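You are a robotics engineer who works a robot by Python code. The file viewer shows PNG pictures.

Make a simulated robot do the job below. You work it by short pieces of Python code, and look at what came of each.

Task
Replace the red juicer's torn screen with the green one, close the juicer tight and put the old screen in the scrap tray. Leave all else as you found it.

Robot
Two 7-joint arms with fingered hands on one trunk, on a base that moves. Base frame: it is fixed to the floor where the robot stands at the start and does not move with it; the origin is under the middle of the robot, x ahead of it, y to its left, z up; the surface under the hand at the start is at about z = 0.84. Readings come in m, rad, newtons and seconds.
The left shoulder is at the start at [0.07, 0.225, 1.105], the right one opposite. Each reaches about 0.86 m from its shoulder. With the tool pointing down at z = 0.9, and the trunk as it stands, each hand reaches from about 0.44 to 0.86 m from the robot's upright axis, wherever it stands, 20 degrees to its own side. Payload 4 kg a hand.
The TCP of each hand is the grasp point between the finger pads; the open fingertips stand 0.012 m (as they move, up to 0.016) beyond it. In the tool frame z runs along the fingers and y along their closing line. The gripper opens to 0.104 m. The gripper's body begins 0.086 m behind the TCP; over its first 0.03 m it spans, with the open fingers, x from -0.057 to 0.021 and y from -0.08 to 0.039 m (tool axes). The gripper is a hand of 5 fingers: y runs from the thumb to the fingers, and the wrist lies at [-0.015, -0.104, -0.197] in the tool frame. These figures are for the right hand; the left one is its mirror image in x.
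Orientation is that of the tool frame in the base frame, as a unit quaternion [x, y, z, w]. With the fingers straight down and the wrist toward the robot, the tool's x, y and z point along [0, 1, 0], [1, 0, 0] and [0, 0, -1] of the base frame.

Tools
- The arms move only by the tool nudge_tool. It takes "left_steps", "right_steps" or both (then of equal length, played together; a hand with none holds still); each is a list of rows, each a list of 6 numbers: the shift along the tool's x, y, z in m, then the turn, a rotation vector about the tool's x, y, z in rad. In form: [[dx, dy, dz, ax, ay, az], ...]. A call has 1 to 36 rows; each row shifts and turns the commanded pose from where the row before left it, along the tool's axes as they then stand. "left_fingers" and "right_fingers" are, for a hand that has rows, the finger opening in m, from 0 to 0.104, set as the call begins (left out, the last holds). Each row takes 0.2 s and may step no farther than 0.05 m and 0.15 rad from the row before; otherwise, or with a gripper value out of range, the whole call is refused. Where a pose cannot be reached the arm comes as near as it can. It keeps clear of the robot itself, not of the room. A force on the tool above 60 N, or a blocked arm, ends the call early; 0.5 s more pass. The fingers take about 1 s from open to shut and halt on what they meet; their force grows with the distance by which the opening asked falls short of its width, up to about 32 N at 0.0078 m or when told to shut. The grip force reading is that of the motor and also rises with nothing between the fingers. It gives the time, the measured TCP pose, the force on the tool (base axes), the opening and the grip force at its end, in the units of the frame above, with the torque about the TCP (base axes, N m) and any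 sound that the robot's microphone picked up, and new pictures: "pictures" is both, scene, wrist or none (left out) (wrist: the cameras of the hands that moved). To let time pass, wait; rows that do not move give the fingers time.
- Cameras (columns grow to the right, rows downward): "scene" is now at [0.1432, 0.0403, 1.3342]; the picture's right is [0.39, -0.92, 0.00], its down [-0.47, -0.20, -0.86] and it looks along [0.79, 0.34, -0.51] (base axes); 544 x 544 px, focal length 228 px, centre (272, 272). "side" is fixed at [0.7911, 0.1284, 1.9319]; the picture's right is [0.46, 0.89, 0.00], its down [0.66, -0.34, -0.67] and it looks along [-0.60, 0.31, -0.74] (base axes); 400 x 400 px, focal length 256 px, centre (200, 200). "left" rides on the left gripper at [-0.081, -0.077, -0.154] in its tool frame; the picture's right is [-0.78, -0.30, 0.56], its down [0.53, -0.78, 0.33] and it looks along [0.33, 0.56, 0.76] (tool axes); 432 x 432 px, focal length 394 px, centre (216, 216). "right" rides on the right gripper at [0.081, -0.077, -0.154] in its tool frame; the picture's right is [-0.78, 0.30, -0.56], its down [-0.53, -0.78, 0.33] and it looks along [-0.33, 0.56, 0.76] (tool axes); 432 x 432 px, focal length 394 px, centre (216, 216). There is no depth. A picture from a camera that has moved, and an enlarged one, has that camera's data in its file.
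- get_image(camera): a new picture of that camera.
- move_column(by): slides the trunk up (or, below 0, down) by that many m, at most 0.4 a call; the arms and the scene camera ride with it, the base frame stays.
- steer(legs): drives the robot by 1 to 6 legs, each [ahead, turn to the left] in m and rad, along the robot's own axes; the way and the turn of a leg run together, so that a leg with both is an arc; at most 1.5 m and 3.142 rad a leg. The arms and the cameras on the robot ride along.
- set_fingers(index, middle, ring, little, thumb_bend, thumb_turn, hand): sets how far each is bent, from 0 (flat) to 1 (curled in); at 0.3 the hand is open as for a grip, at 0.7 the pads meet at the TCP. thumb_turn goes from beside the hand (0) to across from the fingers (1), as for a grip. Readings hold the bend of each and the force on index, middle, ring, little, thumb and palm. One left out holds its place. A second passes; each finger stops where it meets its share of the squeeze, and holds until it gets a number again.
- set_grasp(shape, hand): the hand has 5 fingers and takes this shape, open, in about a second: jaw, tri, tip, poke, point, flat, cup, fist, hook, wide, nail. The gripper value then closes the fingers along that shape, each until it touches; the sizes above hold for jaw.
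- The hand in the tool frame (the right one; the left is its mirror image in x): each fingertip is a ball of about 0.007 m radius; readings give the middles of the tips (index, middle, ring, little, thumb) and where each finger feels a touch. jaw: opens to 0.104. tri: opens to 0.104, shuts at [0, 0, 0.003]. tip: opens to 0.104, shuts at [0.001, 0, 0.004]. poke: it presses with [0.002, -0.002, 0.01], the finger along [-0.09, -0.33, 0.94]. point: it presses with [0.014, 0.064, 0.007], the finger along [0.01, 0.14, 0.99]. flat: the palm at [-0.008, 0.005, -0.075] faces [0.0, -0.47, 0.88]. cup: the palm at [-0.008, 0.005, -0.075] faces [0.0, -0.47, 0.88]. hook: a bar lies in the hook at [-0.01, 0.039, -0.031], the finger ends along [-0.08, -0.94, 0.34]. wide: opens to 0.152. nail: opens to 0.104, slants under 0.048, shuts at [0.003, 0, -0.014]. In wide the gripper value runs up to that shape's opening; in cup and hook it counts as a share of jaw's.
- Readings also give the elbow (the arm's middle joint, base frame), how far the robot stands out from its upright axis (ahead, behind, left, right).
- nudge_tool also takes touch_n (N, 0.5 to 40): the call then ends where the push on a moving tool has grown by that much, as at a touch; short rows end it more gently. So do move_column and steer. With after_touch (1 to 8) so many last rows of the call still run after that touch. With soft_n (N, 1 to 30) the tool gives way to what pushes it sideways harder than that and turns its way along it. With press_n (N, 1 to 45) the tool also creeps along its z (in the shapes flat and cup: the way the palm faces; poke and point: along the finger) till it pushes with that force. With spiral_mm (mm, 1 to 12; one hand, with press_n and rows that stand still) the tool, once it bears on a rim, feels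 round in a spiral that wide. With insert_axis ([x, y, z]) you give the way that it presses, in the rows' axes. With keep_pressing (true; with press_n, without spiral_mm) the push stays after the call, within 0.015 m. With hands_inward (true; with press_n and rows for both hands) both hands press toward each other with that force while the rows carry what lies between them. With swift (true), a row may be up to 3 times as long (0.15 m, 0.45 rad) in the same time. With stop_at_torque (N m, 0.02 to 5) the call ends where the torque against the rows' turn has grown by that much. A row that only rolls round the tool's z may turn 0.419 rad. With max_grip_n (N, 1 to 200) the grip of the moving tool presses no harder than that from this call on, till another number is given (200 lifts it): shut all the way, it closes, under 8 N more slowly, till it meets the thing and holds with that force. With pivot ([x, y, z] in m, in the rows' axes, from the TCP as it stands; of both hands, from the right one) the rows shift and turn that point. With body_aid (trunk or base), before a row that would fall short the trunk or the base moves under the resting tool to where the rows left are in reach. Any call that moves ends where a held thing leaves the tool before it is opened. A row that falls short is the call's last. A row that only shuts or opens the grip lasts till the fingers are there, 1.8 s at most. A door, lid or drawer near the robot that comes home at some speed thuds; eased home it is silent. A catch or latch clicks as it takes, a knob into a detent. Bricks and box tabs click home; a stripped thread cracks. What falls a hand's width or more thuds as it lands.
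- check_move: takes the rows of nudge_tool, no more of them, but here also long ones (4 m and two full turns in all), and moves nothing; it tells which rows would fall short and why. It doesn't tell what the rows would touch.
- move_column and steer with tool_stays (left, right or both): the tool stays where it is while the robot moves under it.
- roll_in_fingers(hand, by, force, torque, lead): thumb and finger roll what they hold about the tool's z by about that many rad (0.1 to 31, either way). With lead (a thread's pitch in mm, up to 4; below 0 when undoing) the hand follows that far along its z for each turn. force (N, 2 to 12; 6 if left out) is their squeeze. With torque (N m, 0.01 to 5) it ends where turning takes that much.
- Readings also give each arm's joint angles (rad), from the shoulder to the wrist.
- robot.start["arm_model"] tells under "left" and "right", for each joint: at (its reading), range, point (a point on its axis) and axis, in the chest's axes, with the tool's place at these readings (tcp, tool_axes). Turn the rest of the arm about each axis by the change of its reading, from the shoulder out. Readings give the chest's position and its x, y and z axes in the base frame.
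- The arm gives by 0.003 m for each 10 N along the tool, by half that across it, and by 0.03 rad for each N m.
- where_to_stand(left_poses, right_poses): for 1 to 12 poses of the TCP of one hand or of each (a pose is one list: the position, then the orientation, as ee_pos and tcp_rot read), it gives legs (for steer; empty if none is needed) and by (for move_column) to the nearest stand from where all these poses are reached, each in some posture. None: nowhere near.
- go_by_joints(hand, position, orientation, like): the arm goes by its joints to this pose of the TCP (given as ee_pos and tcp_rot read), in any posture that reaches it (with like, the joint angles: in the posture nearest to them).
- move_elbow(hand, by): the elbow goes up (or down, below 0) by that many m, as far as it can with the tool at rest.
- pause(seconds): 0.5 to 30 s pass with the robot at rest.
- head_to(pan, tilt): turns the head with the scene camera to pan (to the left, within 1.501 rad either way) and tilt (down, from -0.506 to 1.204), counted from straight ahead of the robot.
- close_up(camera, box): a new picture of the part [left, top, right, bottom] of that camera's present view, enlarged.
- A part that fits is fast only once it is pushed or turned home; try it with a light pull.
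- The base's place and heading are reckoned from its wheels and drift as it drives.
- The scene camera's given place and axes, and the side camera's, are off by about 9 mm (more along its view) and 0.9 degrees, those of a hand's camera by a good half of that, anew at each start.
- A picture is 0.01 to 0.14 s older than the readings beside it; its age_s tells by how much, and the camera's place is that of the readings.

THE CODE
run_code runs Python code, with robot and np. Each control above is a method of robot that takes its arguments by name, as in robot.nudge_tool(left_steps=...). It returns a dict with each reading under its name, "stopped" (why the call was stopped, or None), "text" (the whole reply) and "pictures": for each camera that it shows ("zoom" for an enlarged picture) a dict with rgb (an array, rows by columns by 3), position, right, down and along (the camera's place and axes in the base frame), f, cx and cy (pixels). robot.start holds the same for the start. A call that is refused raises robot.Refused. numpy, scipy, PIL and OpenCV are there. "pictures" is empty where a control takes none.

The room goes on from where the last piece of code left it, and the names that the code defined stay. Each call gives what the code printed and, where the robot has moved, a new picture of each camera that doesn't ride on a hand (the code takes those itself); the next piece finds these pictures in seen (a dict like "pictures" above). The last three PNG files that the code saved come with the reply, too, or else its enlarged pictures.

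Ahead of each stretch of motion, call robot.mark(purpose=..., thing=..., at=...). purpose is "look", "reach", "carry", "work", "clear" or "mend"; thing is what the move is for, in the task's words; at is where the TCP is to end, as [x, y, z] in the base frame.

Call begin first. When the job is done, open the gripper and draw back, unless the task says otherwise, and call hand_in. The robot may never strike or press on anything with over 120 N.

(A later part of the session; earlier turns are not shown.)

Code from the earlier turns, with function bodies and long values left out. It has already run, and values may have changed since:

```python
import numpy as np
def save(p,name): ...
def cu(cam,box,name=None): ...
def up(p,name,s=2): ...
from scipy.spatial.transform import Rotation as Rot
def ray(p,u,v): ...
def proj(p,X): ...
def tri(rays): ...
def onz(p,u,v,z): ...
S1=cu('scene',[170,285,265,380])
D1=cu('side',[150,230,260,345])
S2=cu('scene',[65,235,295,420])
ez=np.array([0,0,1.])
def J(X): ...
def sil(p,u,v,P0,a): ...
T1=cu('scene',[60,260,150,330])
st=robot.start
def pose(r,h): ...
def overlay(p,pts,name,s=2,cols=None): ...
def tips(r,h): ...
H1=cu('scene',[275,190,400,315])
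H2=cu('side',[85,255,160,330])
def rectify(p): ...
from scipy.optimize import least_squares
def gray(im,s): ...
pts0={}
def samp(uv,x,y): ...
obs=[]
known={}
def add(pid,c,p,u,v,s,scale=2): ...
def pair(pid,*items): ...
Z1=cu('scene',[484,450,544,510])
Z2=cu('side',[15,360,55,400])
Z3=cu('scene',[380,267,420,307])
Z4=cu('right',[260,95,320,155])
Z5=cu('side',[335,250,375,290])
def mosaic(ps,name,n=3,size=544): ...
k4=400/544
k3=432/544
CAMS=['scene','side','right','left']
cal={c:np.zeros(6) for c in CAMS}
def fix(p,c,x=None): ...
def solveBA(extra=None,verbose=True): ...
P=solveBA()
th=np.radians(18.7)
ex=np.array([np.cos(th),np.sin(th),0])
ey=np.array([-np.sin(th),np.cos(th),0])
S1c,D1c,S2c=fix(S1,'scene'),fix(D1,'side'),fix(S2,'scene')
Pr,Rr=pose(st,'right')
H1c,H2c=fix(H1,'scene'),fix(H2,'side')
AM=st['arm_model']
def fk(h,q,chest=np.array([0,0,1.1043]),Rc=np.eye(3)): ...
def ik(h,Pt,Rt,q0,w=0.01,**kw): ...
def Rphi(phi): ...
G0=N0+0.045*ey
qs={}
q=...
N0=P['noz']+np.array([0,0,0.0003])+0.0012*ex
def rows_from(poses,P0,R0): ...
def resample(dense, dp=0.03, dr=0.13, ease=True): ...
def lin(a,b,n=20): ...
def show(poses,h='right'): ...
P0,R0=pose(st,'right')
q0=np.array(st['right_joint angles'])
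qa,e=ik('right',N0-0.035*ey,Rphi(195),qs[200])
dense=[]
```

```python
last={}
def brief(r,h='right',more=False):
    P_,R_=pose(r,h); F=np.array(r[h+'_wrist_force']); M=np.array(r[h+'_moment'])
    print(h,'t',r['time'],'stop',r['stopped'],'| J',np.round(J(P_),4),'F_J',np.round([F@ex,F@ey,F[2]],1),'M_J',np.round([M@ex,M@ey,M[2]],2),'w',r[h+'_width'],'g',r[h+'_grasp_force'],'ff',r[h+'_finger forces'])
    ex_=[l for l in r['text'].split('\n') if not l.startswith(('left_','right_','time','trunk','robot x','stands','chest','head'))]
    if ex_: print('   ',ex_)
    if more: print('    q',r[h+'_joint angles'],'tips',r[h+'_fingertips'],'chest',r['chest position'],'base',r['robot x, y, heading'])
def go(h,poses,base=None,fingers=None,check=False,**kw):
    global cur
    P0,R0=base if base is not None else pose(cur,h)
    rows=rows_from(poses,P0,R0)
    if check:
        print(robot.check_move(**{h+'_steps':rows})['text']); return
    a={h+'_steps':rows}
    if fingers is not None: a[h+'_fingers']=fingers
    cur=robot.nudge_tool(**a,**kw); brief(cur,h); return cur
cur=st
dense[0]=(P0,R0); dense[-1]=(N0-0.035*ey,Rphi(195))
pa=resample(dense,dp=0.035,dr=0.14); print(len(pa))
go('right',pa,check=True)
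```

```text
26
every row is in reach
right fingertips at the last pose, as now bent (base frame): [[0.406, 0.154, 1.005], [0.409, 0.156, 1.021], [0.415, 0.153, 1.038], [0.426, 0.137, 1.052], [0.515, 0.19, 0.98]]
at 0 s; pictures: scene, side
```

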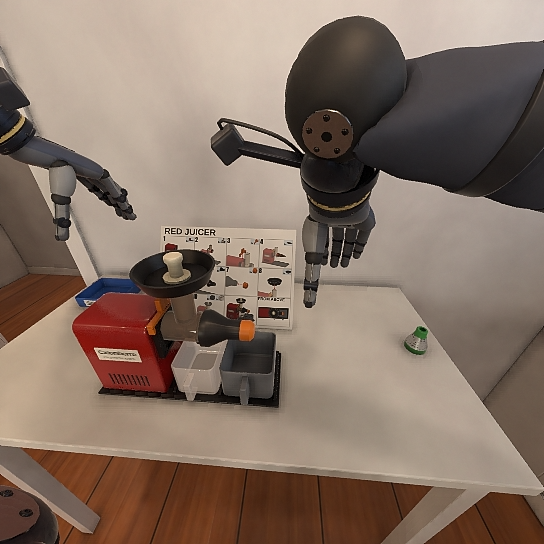

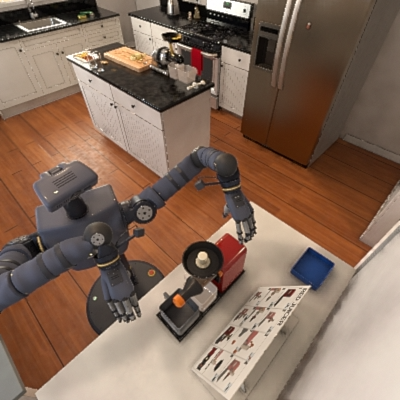

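```python
robot.mark(purpose='reach',thing="juicer's black cap",at=(N0+0.047*ey).tolist())
cur=robot.set_grasp(shape='tri',hand='right'); brief(cur,more=True)
r1=go('right',pa[:18],fingers=0.075,pictures='wrist'); brief(cur,more=True)
W1=r1['pictures']['right']; up(W1,'a.png')
```

```text
right t 0.9 stop None | J [-0.0556 -0.1113  1.1646] F_J [-0.1  0.7  0.1] M_J [ 0.01 -0.01  0.  ] w 0.1021 g 0.0 ff [0.0, 0.1, 0.0, 0.0, 0.1, 0.0]
    q [2.164, 0.099, -1.363, 1.641, -1.609, 1.777, -1.609] tips [[0.0089, 0.0576, 0.003], [-0.0089, 0.0587, 0.0036], [-0.0254, -0.0077, -0.0493], [-0.0369, -0.0096, -0.0555], [-0.0005, -0.0591, 0.0022]] chest [-0.0001, -0.0005, 1.1043] base [0.0019, -0.0043, -0.002]
right t 5.0 stop None | J [-0.0178 -0.0277  1.0591] F_J [-0.  -0.1  1.1] M_J [ 0.02 -0.01  0.04] w 0.0734 g 0.1 ff [0.0, 0.1, 0.1, 0.0, 0.0, 0.0]
    ["right joints allow a turn about the tool's z of: [4.014, -5.236]"]
right t 5.0 stop None | J [-0.0178 -0.0277  1.0591] F_J [-0.  -0.1  1.1] M_J [ 0.02 -0.01  0.04] w 0.0734 g 0.1 ff [0.0, 0.1, 0.1, 0.0, 0.0, 0.0]
    ["right joints allow a turn about the tool's z of: [4.014, -5.236]"]
    q [1.628, -0.012, -1.438, 0.96, -0.56, 1.698, -0.412] tips [[0.0085, 0.0441, 0.0042], [-0.0073, 0.0453, 0.0041], [-0.0253, -0.007, -0.0547], [-0.0363, -0.0084, -0.0621], [0.0005, -0.045, 0.003]] chest [-0.0, -0.0005, 1.1042] base [0.0019, -0.0043, -0.002]
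at 5 s; pictures: scene, side, a.png
```

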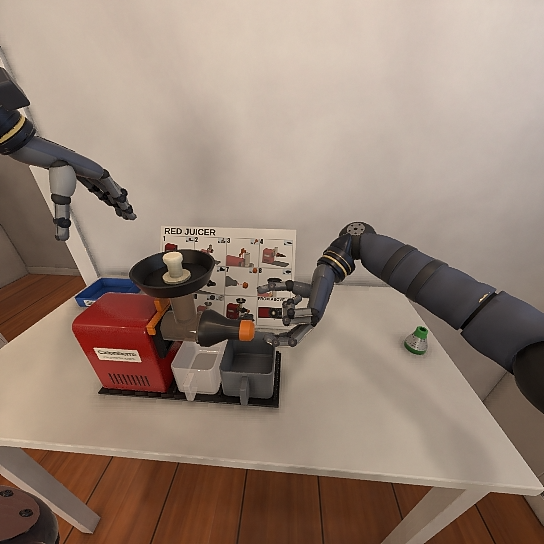

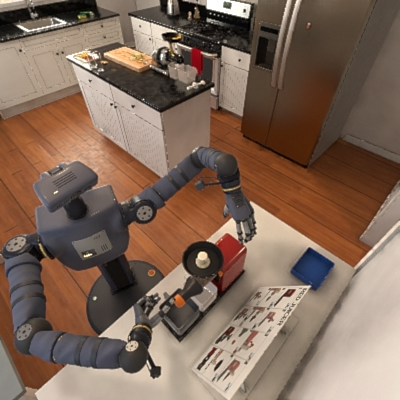

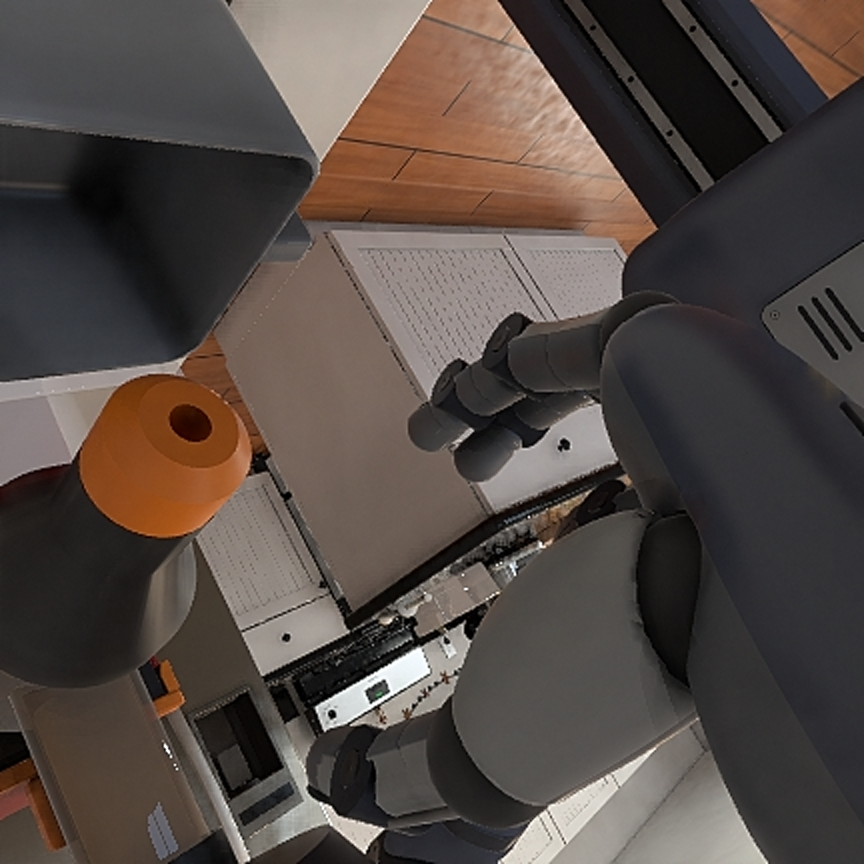

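```python
print(proj(fix(W1,'right'),P['noz'])*2)
Wz=cu('right',[35,170,145,280]); Sz=cu('scene',[235,260,330,355])
overlay(fix(Wz,'right'),[P['noz']],'a.png'); overlay(fix(Sz,'scene'),tips(cur,'right'),'b.png')
tips1=tips(cur,'right')
r2=go('right',pa[18:],pictures='wrist'); brief(cur,more=True)
W2=r2['pictures']['right']; overlay(fix(W2,'right'),[P['noz'],*tips(cur,'right')],'c.png')
```

```text
[[202.861  435.2773]]
right t 7.0 stop None | J [-0.0003 -0.0345  0.9946] F_J [-0.8  1.1  0. ] M_J [ 0.02 -0.02  0.02] w 0.0734 g 0.0 ff [0.1, 0.1, 0.0, 0.0, 0.0, 0.1]
    ["right joints allow a turn about the tool's z of: [5.585, -6.109]"]
right t 7.0 stop None | J [-0.0003 -0.0345  0.9946] F_J [-0.8  1.1  0. ] M_J [ 0.02 -0.02  0.02] w 0.0734 g 0.0 ff [0.1, 0.1, 0.0, 0.0, 0.0, 0.1]
    ["right joints allow a turn about the tool's z of: [5.585, -6.109]"]
    q [1.325, -0.079, -1.484, 0.67, -0.105, 1.792, 0.112] tips [[0.0085, 0.0441, 0.0042], [-0.0073, 0.0453, 0.0041], [-0.0253, -0.007, -0.0547], [-0.0363, -0.0084, -0.0621], [0.0005, -0.045, 0.003]] chest [0.0005, 0.0007, 1.1051] base [0.0019, -0.0043, -0.002]
at 7 s; pictures: scene, side, a.png, b.png, c.png
```

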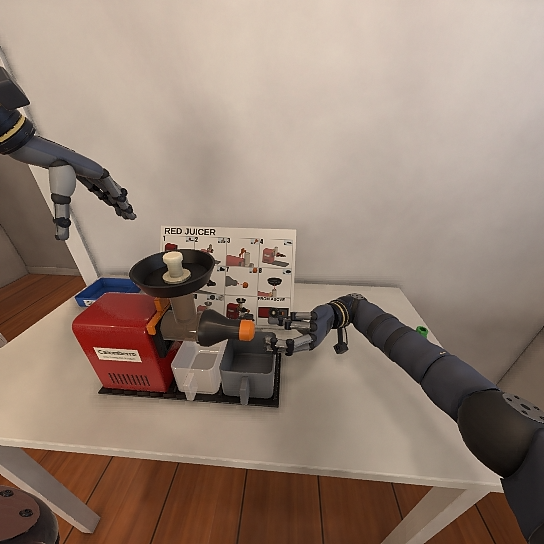

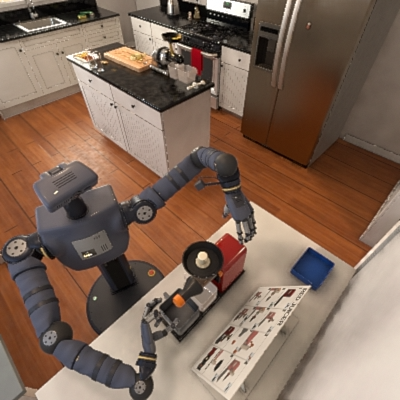

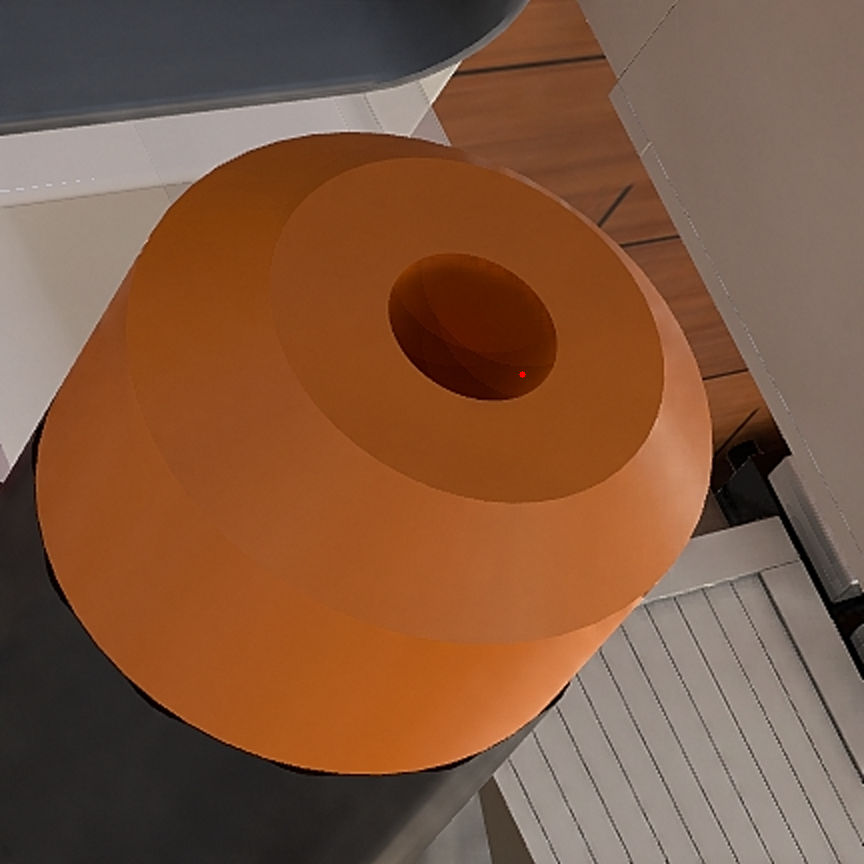

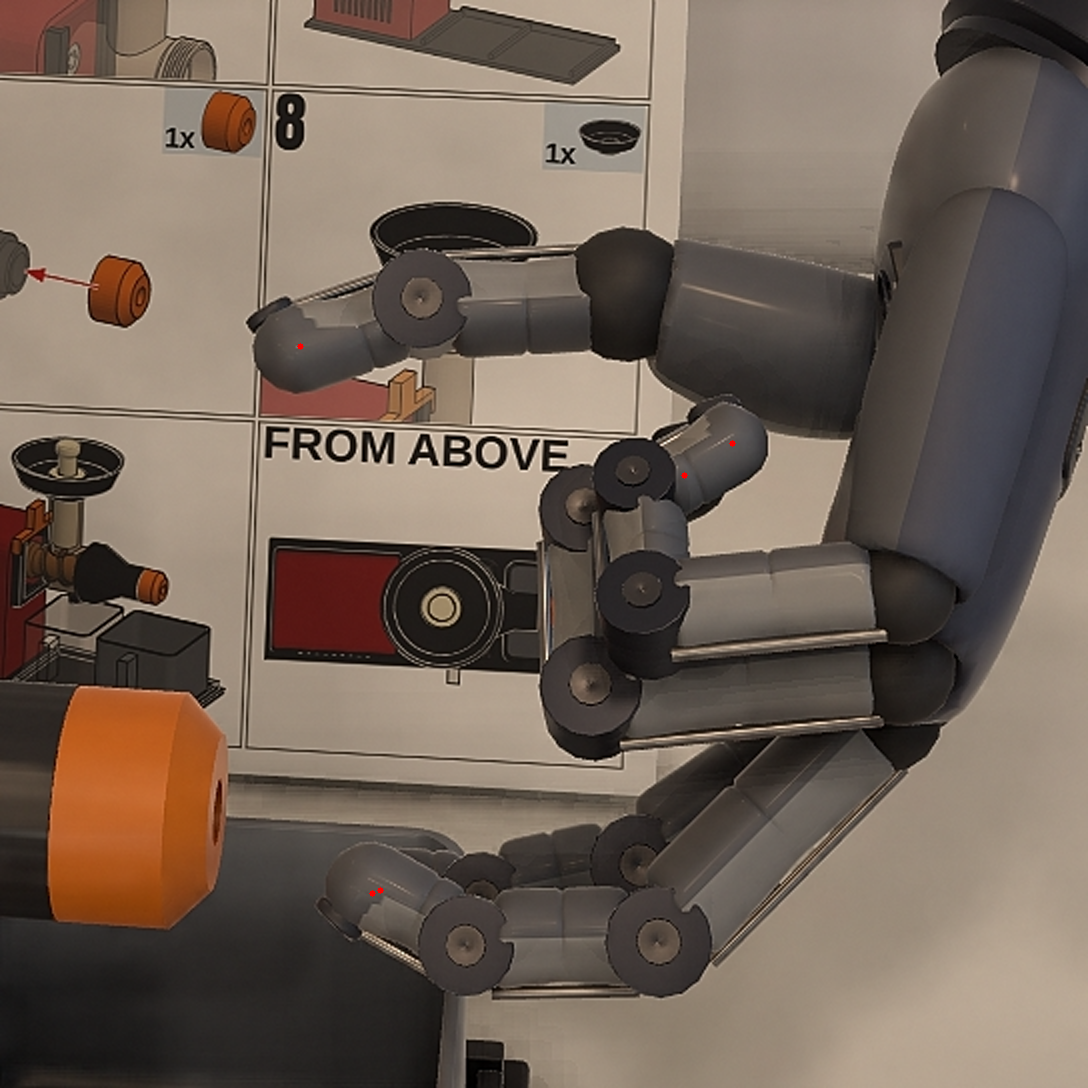

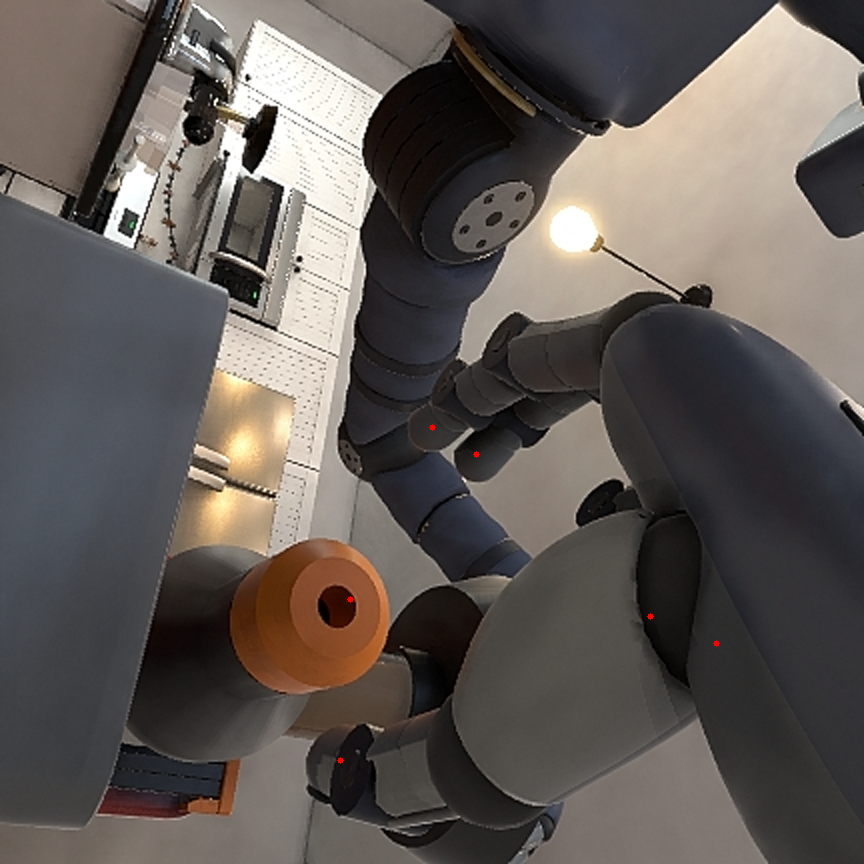

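```python
P1,R1=pose(r1,'right'); Szc=fix(Sz,'scene')
def on_tool_plane(p,u,v,Pt,Rt,axis,val):
    o,d=ray(p,u,v); o=Rt.T@(o-Pt); d=Rt.T@d; return o+d*(val-o[axis])/d[axis]
for nm,u,v,x in [('ring PIP',590,684,-.037),('ring DIP',583,506,-.034),('lit PIP',641,589,-.051),('lit DIP',632,468,-.047),('mid PIP',658,941,-.019),('mid DIP',465,944,-.016),('th IP',421,297,-.009)]:
    print(nm,on_tool_plane(Szc,u/2,v/2,P1,R1,0,x))
Wz2=cu('right',[105,255,205,355]); Wf=cu('right',[190,185,270,265]); Sz2=cu('scene',[232,280,322,370]); Dz2=cu('side',[130,280,197,347])
t2=tips(cur,'right')
mosaic([Wz2,Wf],'a.png',n=2,size=864); overlay(fix(Sz2,'scene'),t2,'b.png'); overlay(fix(Dz2,'side'),t2,'c.png')
```

```text
ring PIP [-0.037   0.0232 -0.0346]
ring DIP [-0.034  -0.0033 -0.0384]
lit PIP [-0.051   0.013  -0.0441]
lit DIP [-0.047  -0.0051 -0.0463]
mid PIP [-0.019   0.0597 -0.0379]
mid DIP [-0.016   0.0553 -0.0093]
th IP [-0.009  -0.047  -0.0188]
at 7 s; pictures: a.png, b.png, c.png
```

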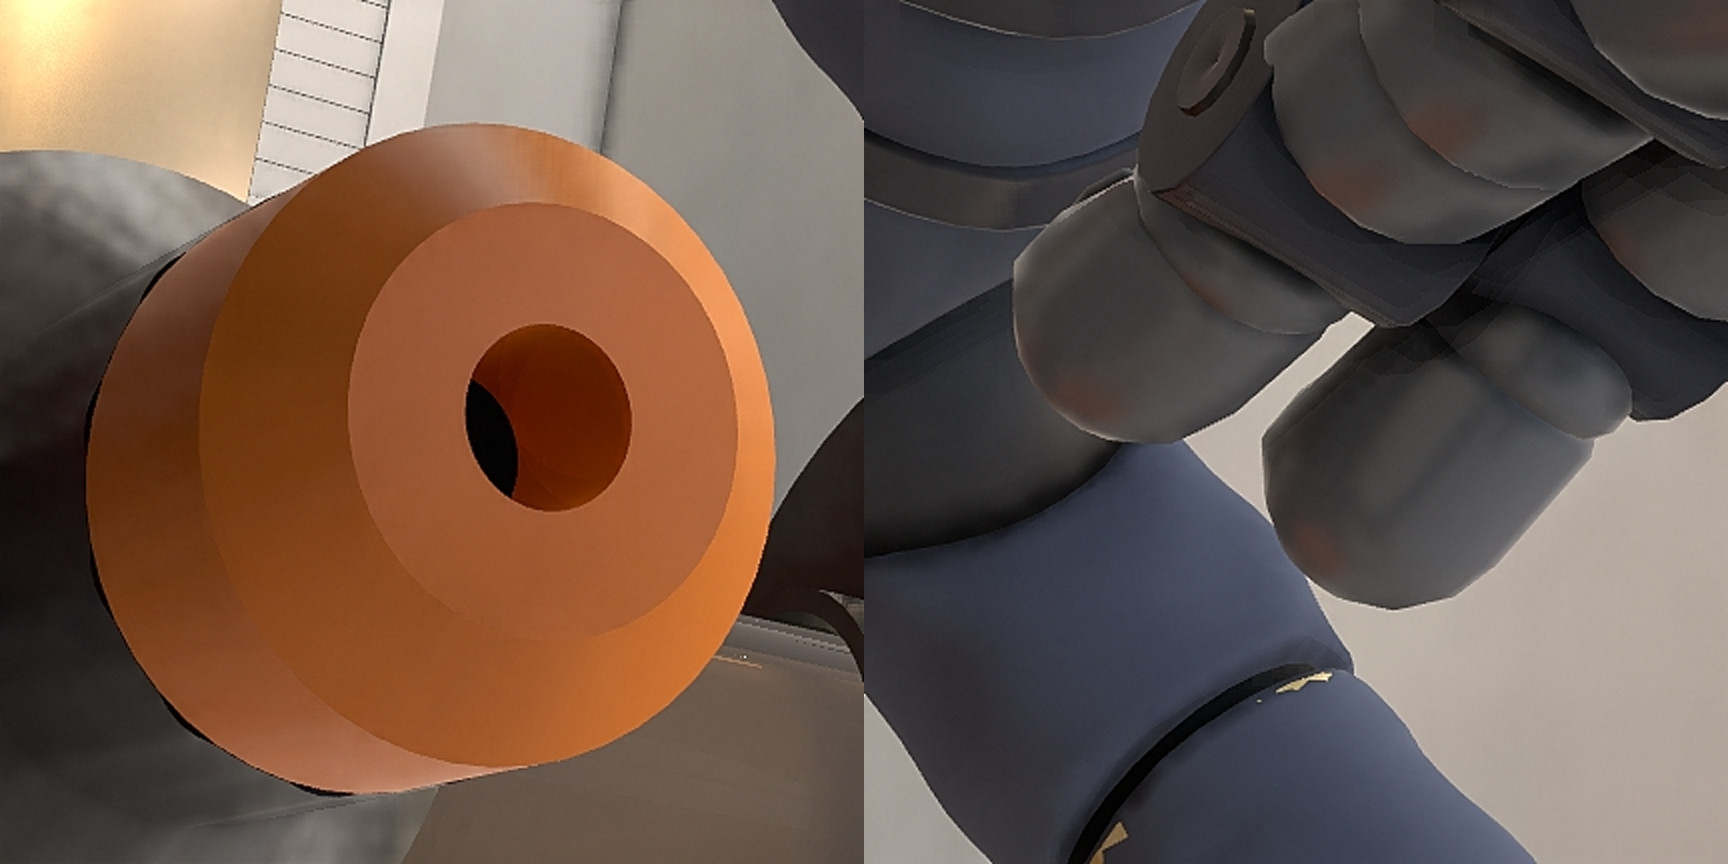

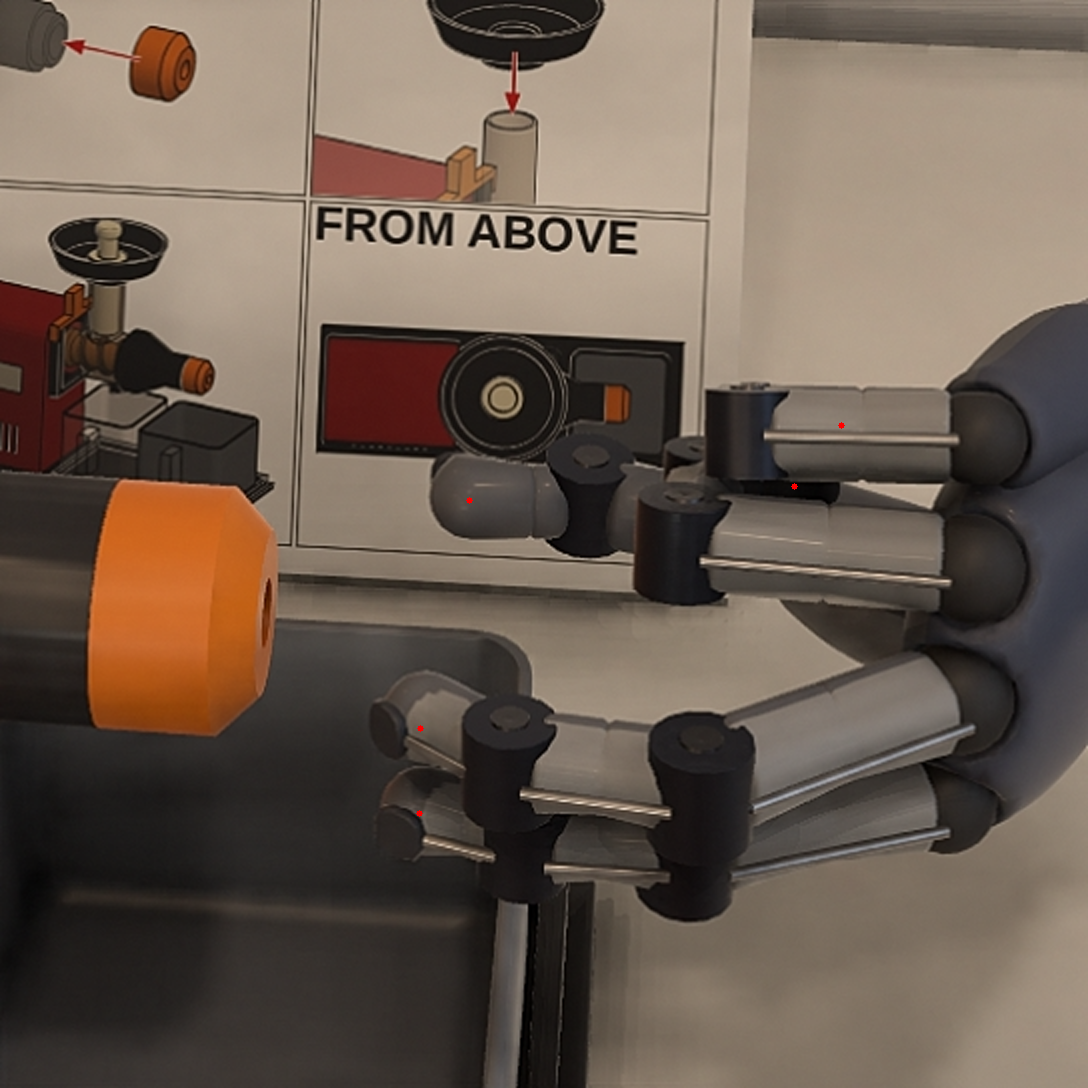

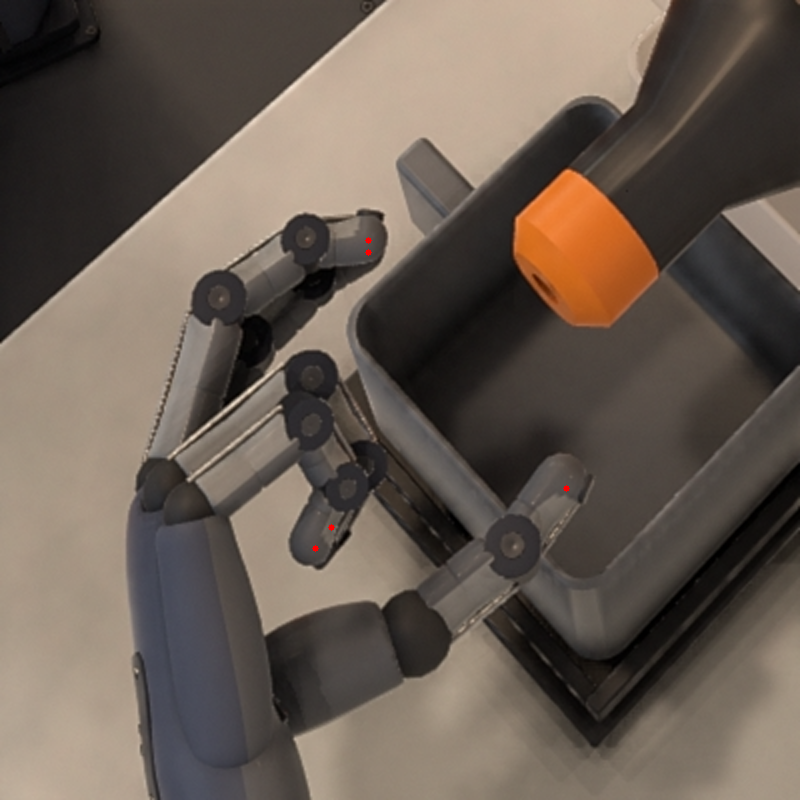

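```python
add('noz','right',Wz,473,327,4); add('noz','right',Wz2,548,417,4); add('noz','scene',Sz2,270,612,1.5); add('noz','side',Dz2,544,285,2)
for i in range(5): known[f'a{i}']=tips1[i]; known[f'b{i}']=t2[i]
add('a4','scene',Sz,301,346,2.5); add('a1','scene',Sz,372,890,2.5); add('a3','scene',Sz,730,440,2.5)
add('b4','scene',Sz2,472,496,2.5); add('b1','scene',Sz2,425,716,3)
add('b1','side',Dz2,363,240,2); add('b4','side',Dz2,565,480,2); add('b3','side',Dz2,314,544,2)
add('b0','right',Wf,1135-864,325,8); add('b1','right',Wf,1385-864,488,8)
for k in pts0: pts0[k]=P[k]
P=solveBA()
print(J(P['noz']))
```

```text
rms 0.5209892325909459
scene [ 0.0053 -0.004  -0.0052  0.0045  0.0072 -0.0003]
side [ 0.0011 -0.0048  0.0085 -0.0118 -0.0021 -0.002 ]
right [ 0.0044 -0.002  -0.0059 -0.0002 -0.0003 -0.0056]
left [ 0.0004  0.0029  0.0024 -0.0071 -0.0027  0.001 ]
noz [0.4522 0.204  0.992 ] [0.0005 0.0005 0.0006]
push [0.4063 0.335  1.162 ] [0.0013 0.0014 0.0014]
gtop [ 0.7093 -0.1617  0.9052] [0.0029 0.0018 0.0022]
pfr [0.5366 0.1742 0.8509] [0.0024 0.002  0.0028]
pnr [0.4048 0.1269 0.8507] [0.0016 0.0013 0.0027]
trNL [0.454  0.8769 0.8807] [0.0021 0.0038 0.0031]
trFL [0.5733 0.9161 0.8802] [0.0025 0.0042 0.004 ]
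tNR [ 0.4552 -0.3297  0.8375] [0.0015 0.0019 0.0021]
tFR [ 1.0208 -0.138   0.8369] [0.0048 0.0024 0.0025]
tFL [0.6299 1.0172 0.8368] [0.0025 0.0037 0.0027]
[('l2', 'scene', [2.3, 0.0]), ('l4', 'scene', [-1.8, 0.3]), ('r2', 'right', [0.4, 1.7]), ('noz', 'right', [-0.4, 2.3]), ('b1', 'right', [-0.2, -1.8])]
[0.0009 0.0003 0.992 ]
at 7 s; pictures: none, as the robot has not moved
```

```python
N0=np.array([0.4522,0.204,0.9923])
def axp(t,phi,dx=0,dz=0): return (N0+t*ey+dx*ex+dz*ez,Rphi(phi))
ps=resample(lin(pose(cur,'right'),axp(0.033,195)),dp=0.015)
go('right',ps,fingers=0.06,touch_n=4); brief(cur,more=True)
Sz=cu('scene',[200,275,300,375]); Dz=cu('side',[145,265,212,332]); t2=tips(cur,'right')
overlay(fix(Sz,'scene'),t2,'a.png'); overlay(fix(Dz,'side'),t2,'b.png')
r=robot.get_image(camera='right'); overlay(fix(r['pictures']['right'],'right'),[N0,*t2],'c.png')
```

```text
right t 10.3 stop None | J [0.0006 0.0303 0.9928] F_J [ 0.6 -0.2 -0.2] M_J [-0.   -0.04  0.02] w 0.0584 g 0.0 ff [0.0, 0.0, 0.0, 0.0, 0.1, 0.0]
    ["right joints allow a turn about the tool's z of: [4.887, -2.443]"]
right t 10.3 stop None | J [0.0006 0.0303 0.9928] F_J [ 0.6 -0.2 -0.2] M_J [-0.   -0.04  0.02] w 0.0584 g 0.0 ff [0.0, 0.0, 0.0, 0.0, 0.1, 0.0]
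    ["right joints allow a turn about the tool's z of: [4.887, -2.443]"]
    q [1.314, -0.251, -1.477, 0.532, -0.126, 1.752, 0.103] tips [[0.0086, 0.037, 0.0038], [-0.0089, 0.0371, 0.0041], [-0.0253, -0.007, -0.0547], [-0.0364, -0.0079, -0.0622], [-0.0002, -0.0377, 0.003]] chest [0.0004, 0.0003, 1.1051] base [0.0019, -0.0043, -0.002]
at 10 s; pictures: scene, side, a.png, b.png, c.png
```

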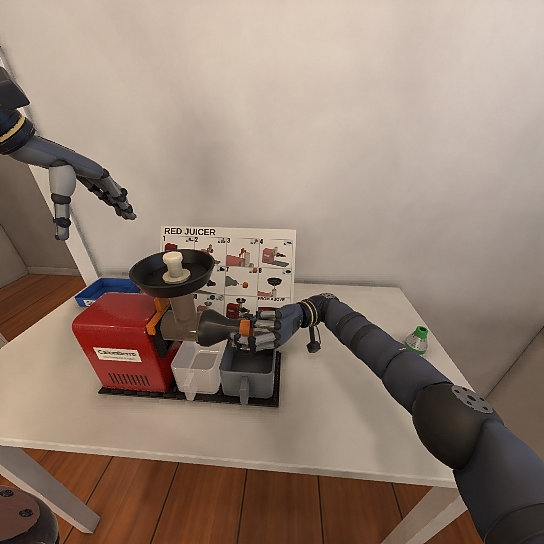

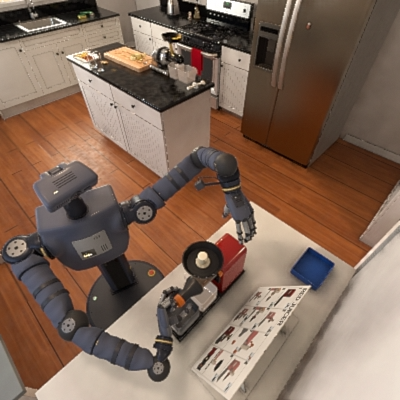

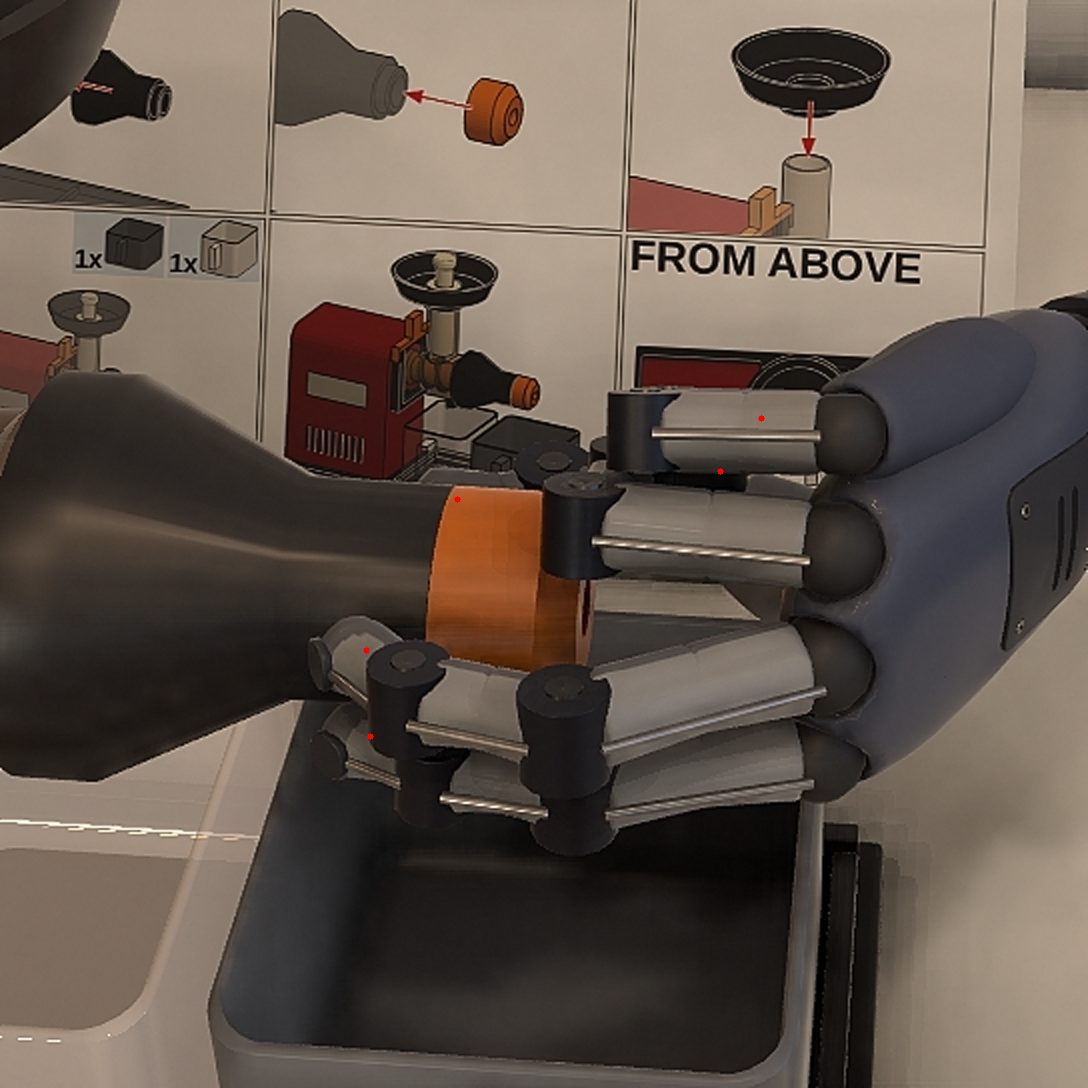

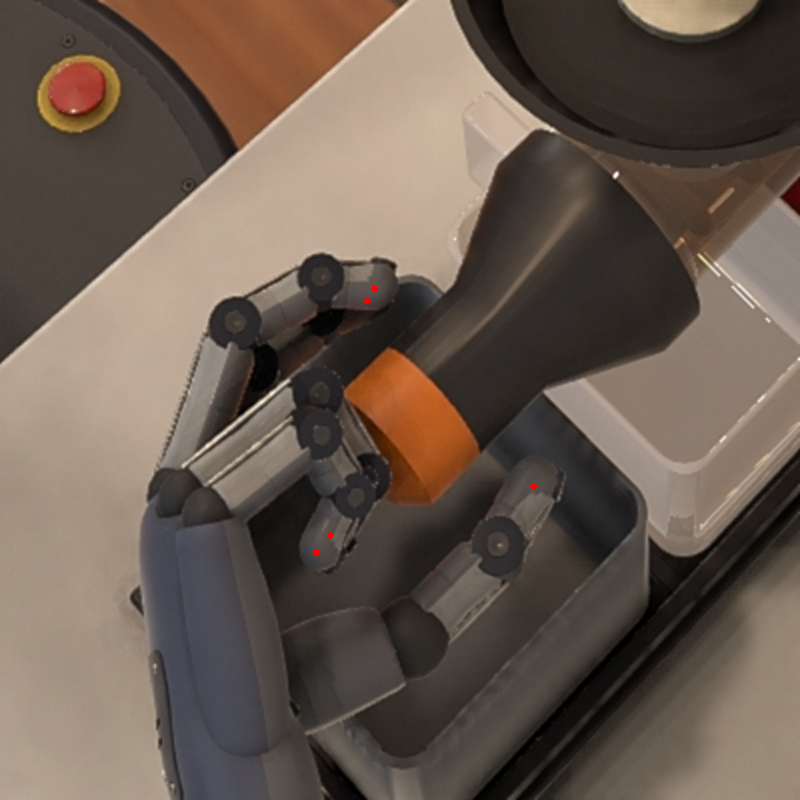

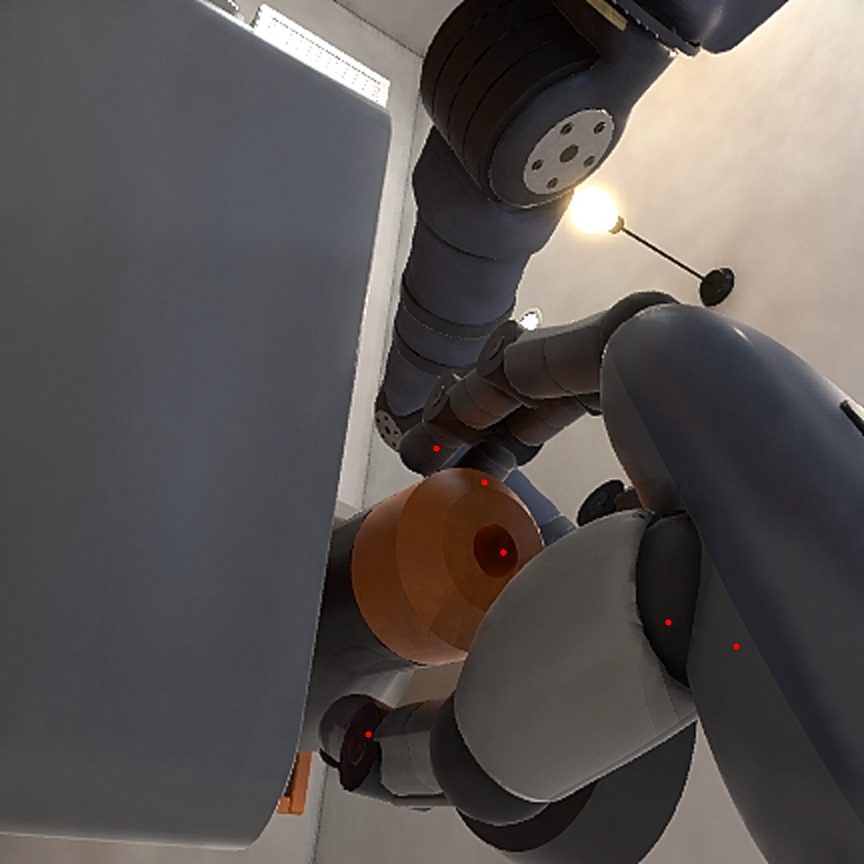

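```python
def fresh(cam='right'):
    global cur
    r=robot.get_image(camera=cam)
    if 'right_ee_pos' in r: cur=r
    return r
r=fresh(); print(list(r.keys())); brief(cur,more=True)
def pose_from_cam(p,h='right'):
    # tool pose implied by a hand-camera picture
    p0=st['pictures'][h]; Pt,Rt=pose(st,h)
    C0=np.stack([p0['right'],p0['down'],p0['along']],1); C=np.stack([p['right'],p['down'],p['along']],1)
    R=C@C0.T@Rt; return np.array(p['position'])-R@(Rt.T@(np.array(p0['position'])-Pt)),R
pc=pose_from_cam(r['pictures']['right']); print(J(pc[0]),Rot.from_matrix(Rphi(195).T@pc[1]).as_rotvec())
Wz3=cu('right',[165,200,295,330])
t3=pc[0]+np.array(cur['right_fingertips'])@pc[1].T
overlay(fix(Wz3,'right'),[N0,*t3],'a.png')
```

```text
['stopped', 'text', 'taken', 'pictures']
right t 10.3 stop None | J [0.0006 0.0303 0.9928] F_J [ 0.6 -0.2 -0.2] M_J [-0.   -0.04  0.02] w 0.0584 g 0.0 ff [0.0, 0.0, 0.0, 0.0, 0.1, 0.0]
    ["right joints allow a turn about the tool's z of: [4.887, -2.443]"]
    q [1.314, -0.251, -1.477, 0.532, -0.126, 1.752, 0.103] tips [[0.0086, 0.037, 0.0038], [-0.0089, 0.0371, 0.0041], [-0.0253, -0.007, -0.0547], [-0.0364, -0.0079, -0.0622], [-0.0002, -0.0377, 0.003]] chest [0.0004, 0.0003, 1.1051] base [0.0019, -0.0043, -0.002]
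[0.0007 0.0326 0.9904] [ 0.0007 -0.0016 -0.0008]
at 10 s; pictures: a.png
```

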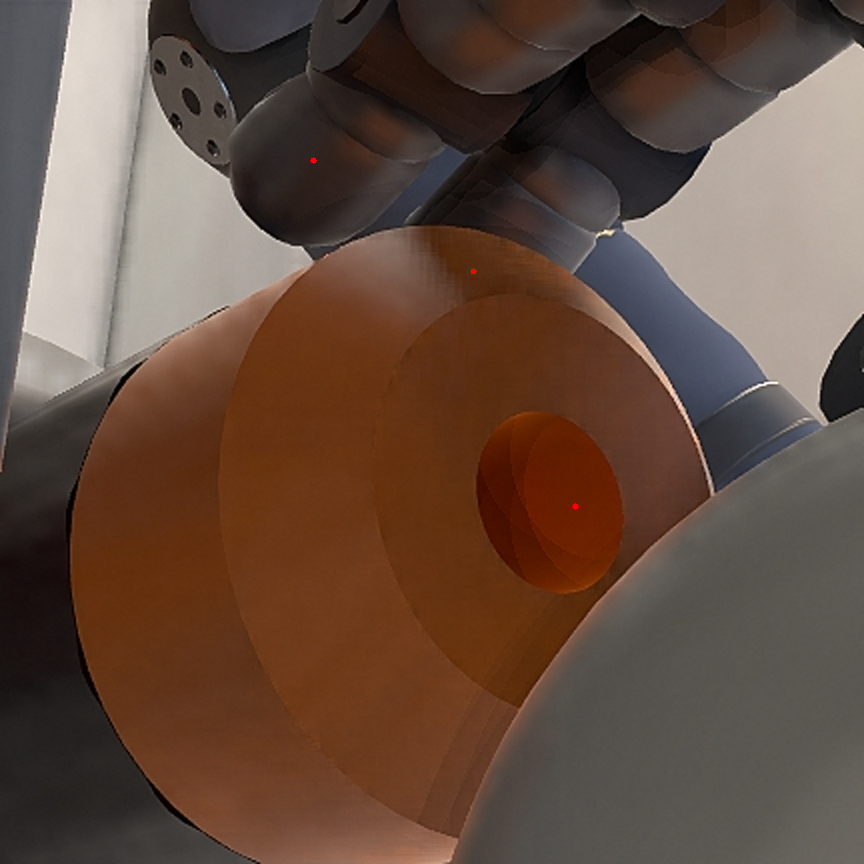

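```python
Z6=[0.0]*6
cur=robot.nudge_tool(right_steps=[Z6],right_fingers=0.0); brief(cur,more=True); print(cur['text'])
def settled(h='right'):
    return pose_from_cam(robot.get_image(camera=h)['pictures'][h],h)
pc=settled(); print(J(pc[0]),Rot.from_matrix(Rphi(195).T@pc[1]).as_rotvec())
Sz=cu('scene',[200,275,300,375]); Dz=cu('side',[145,265,212,332]); 
mosaic([Sz,Dz],'a.png',n=2,size=800)
```

```text
right t 12.2 stop None | J [0.0006 0.0306 0.9929] F_J [0.3 0.8 0.2] M_J [-0.01  0.04 -0.01] w 0.0302 g 32.1 ff [14.7, 15.6, 0.0, 0.1, 29.3, 0.0]
    ["right joints allow a turn about the tool's z of: [4.887, -2.443]"]
    q [1.314, -0.251, -1.478, 0.532, -0.127, 1.751, 0.101] tips [[0.0094, 0.0226, 0.0034], [-0.0087, 0.0245, 0.0041], [-0.0243, -0.0067, -0.0609], [-0.0363, -0.008, -0.0666], [0.0004, -0.0241, 0.0031]] chest [0.0003, 0.0007, 1.1051] base [0.0019, -0.0043, -0.002]
time: 12.2
left_ee_pos: [0.3844, 0.4643, 1.2094]
left_tcp_rot: [0.706, 0.708, 0.0, 0.0]
left_wrist_force: [0.8, 0.0, 0.1]
left_mean force: [0.02, 0.15, -0.04]
left_moment: [-0.03, 0.0, 0.03]
left_width: 0.1036
left_grasp_force: 0.0
left_shape: jaw
left_bend: [0.3, 0.3, 0.3, 0.3, 0.3, 0.97]
left_finger forces: [0.0, 0.0, 0.1, 0.0, 0.1, 0.1]
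left_fingertips: [[-0.006, 0.058, 0.0034], [0.0116, 0.0596, 0.0037], [0.0282, 0.0601, -0.0004], [0.0422, 0.0576, -0.019], [0.0005, -0.0596, 0.0019]]
left_joint angles: [0.469, 1.983, 0.175, 1.721, 1.97, -1.496, 0.209]
left_elbow: [0.0266, 0.5273, 1.232]
right_ee_pos: [0.4429, 0.2332, 0.9929]
right_tcp_rot: [-0.515, 0.485, 0.622, 0.334]
right_wrist_force: [0.0, 0.8, 0.2]
right_mean force: [-0.34, -0.06, -0.05]
right_moment: [-0.02, 0.04, -0.01]
right_width: 0.0302
right_grasp_force: 32.1
right_shape: tri
right_bend: [0.58, 0.57, 0.99, 1.0, 0.56, 1.0]
right_finger forces: [14.7, 15.6, 0.0, 0.1, 29.3, 0.0]
right_fingertips: [[0.0094, 0.0226, 0.0034], [-0.0087, 0.0245, 0.0041], [-0.0243, -0.0067, -0.0609], [-0.0363, -0.008, -0.0666], [0.0004, -0.0241, 0.0031]]
right_touch: [[0.0075, 0.0189, 0.0037], [-0.0073, 0.0197, 0.0035], -, -, [-0.0001, -0.02, 0.0027]]
right_joint angles: [1.314, -0.251, -1.478, 0.532, -0.127, 1.751, 0.101]
right_elbow: [0.3752, -0.1254, 1.0256]
right joints allow a turn about the tool's z of: [4.887, -2.443]
trunk travel left (down, up): [-0.6, 0.34]
robot x, y, heading: [0.0019, -0.0043, -0.002]
stands out: [0.662, 0.27, 0.597, 0.308]
chest position: [0.0003, 0.0007, 1.1051]
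chest axes: [[1.0, 0.0, -0.0001], [0.0, 1.0, -0.0002], [0.0001, 0.0002, 1.0]]
head pan, tilt: [0.405, 0.534]
[0.0007 0.0329 0.9905] [ 0.0007 -0.0009 -0.0016]
at 12 s; pictures: scene, side, a.png
```

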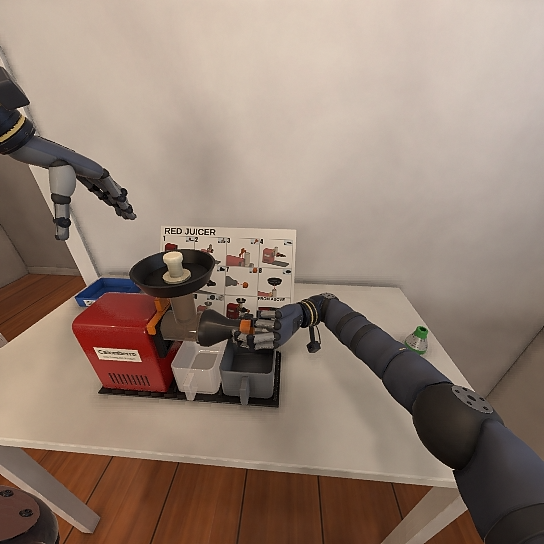

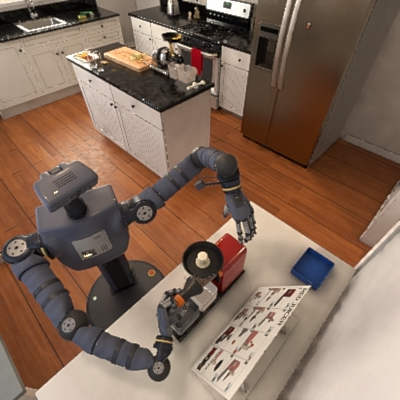

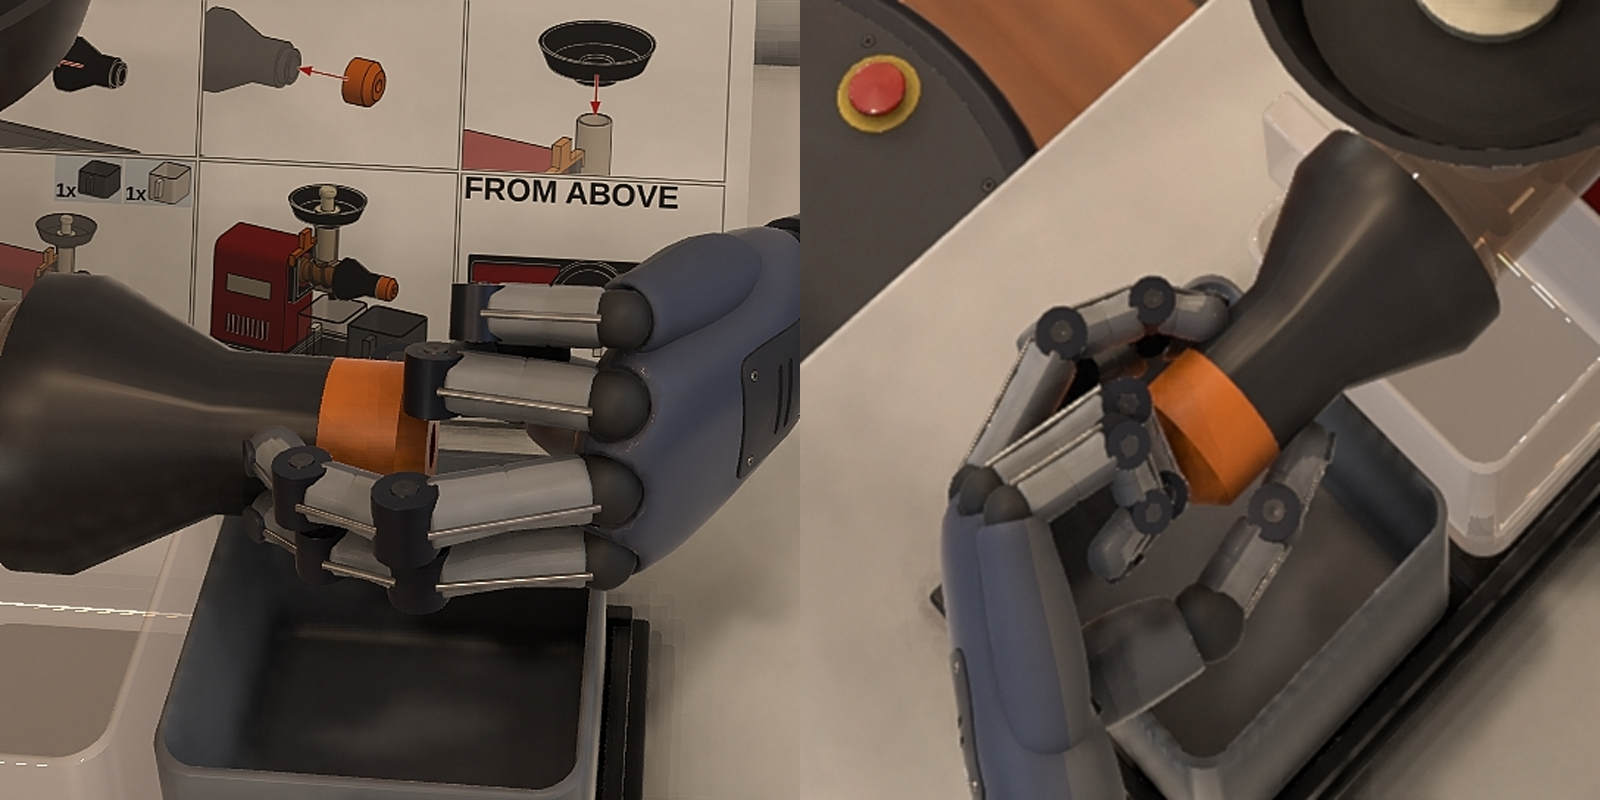

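```python
def camoff(r,p,h='right'):
    Pt,Rt=pose(r,h); C=np.stack([p['right'],p['down'],p['along']],1)
    return Rt.T@(np.array(p['position'])-Pt),Rot.from_matrix(Rt.T@C).as_rotvec()
print(camoff(st,st['pictures']['right'])); print(camoff(r1,W1)); print(camoff(r2,W2)); print(camoff(cur,robot.get_image(camera='right')['pictures']['right']))
for r in (st,r1,r2,cur):
    p_,R_,_=fk('right',r['right_joint angles'],chest=np.array(r['chest position']),Rc=np.array(r['chest axes']).T)
    print(J(p_),J(pose(r,'right')[0]),r['chest position'])
print(J(pa[17][0]),J(pa[-1][0]))
```

```text
(array([ 0.0814, -0.0771, -0.1545]), array([-0.6742,  0.6687,  2.5075]))
(array([ 0.0821, -0.0761, -0.1544]), array([-0.6735,  0.6735,  2.5072]))
(array([ 0.081 , -0.0785, -0.1546]), array([-0.6725,  0.6749,  2.5041]))
(array([ 0.0838, -0.0785, -0.1518]), array([-0.6765,  0.673 ,  2.5038]))
[-0.0581 -0.1127  1.1641] [-0.0565 -0.1115  1.1646] [-0.0, -0.0005, 1.1043]
[-0.0194 -0.0288  1.0584] [-0.0188 -0.028   1.0591] [-0.0, -0.0005, 1.1042]
[-0.0011 -0.0356  0.9956] [-0.0013 -0.0347  0.9946] [0.0005, 0.0007, 1.1051]
[0.0008 0.0319 0.9925] [0.0006 0.0306 0.9929] [0.0003, 0.0007, 1.1051]
[-0.0182 -0.0283  1.0586] [-0.001  -0.0353  0.9955]
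at 12 s; pictures: none, as the robot has not moved
```

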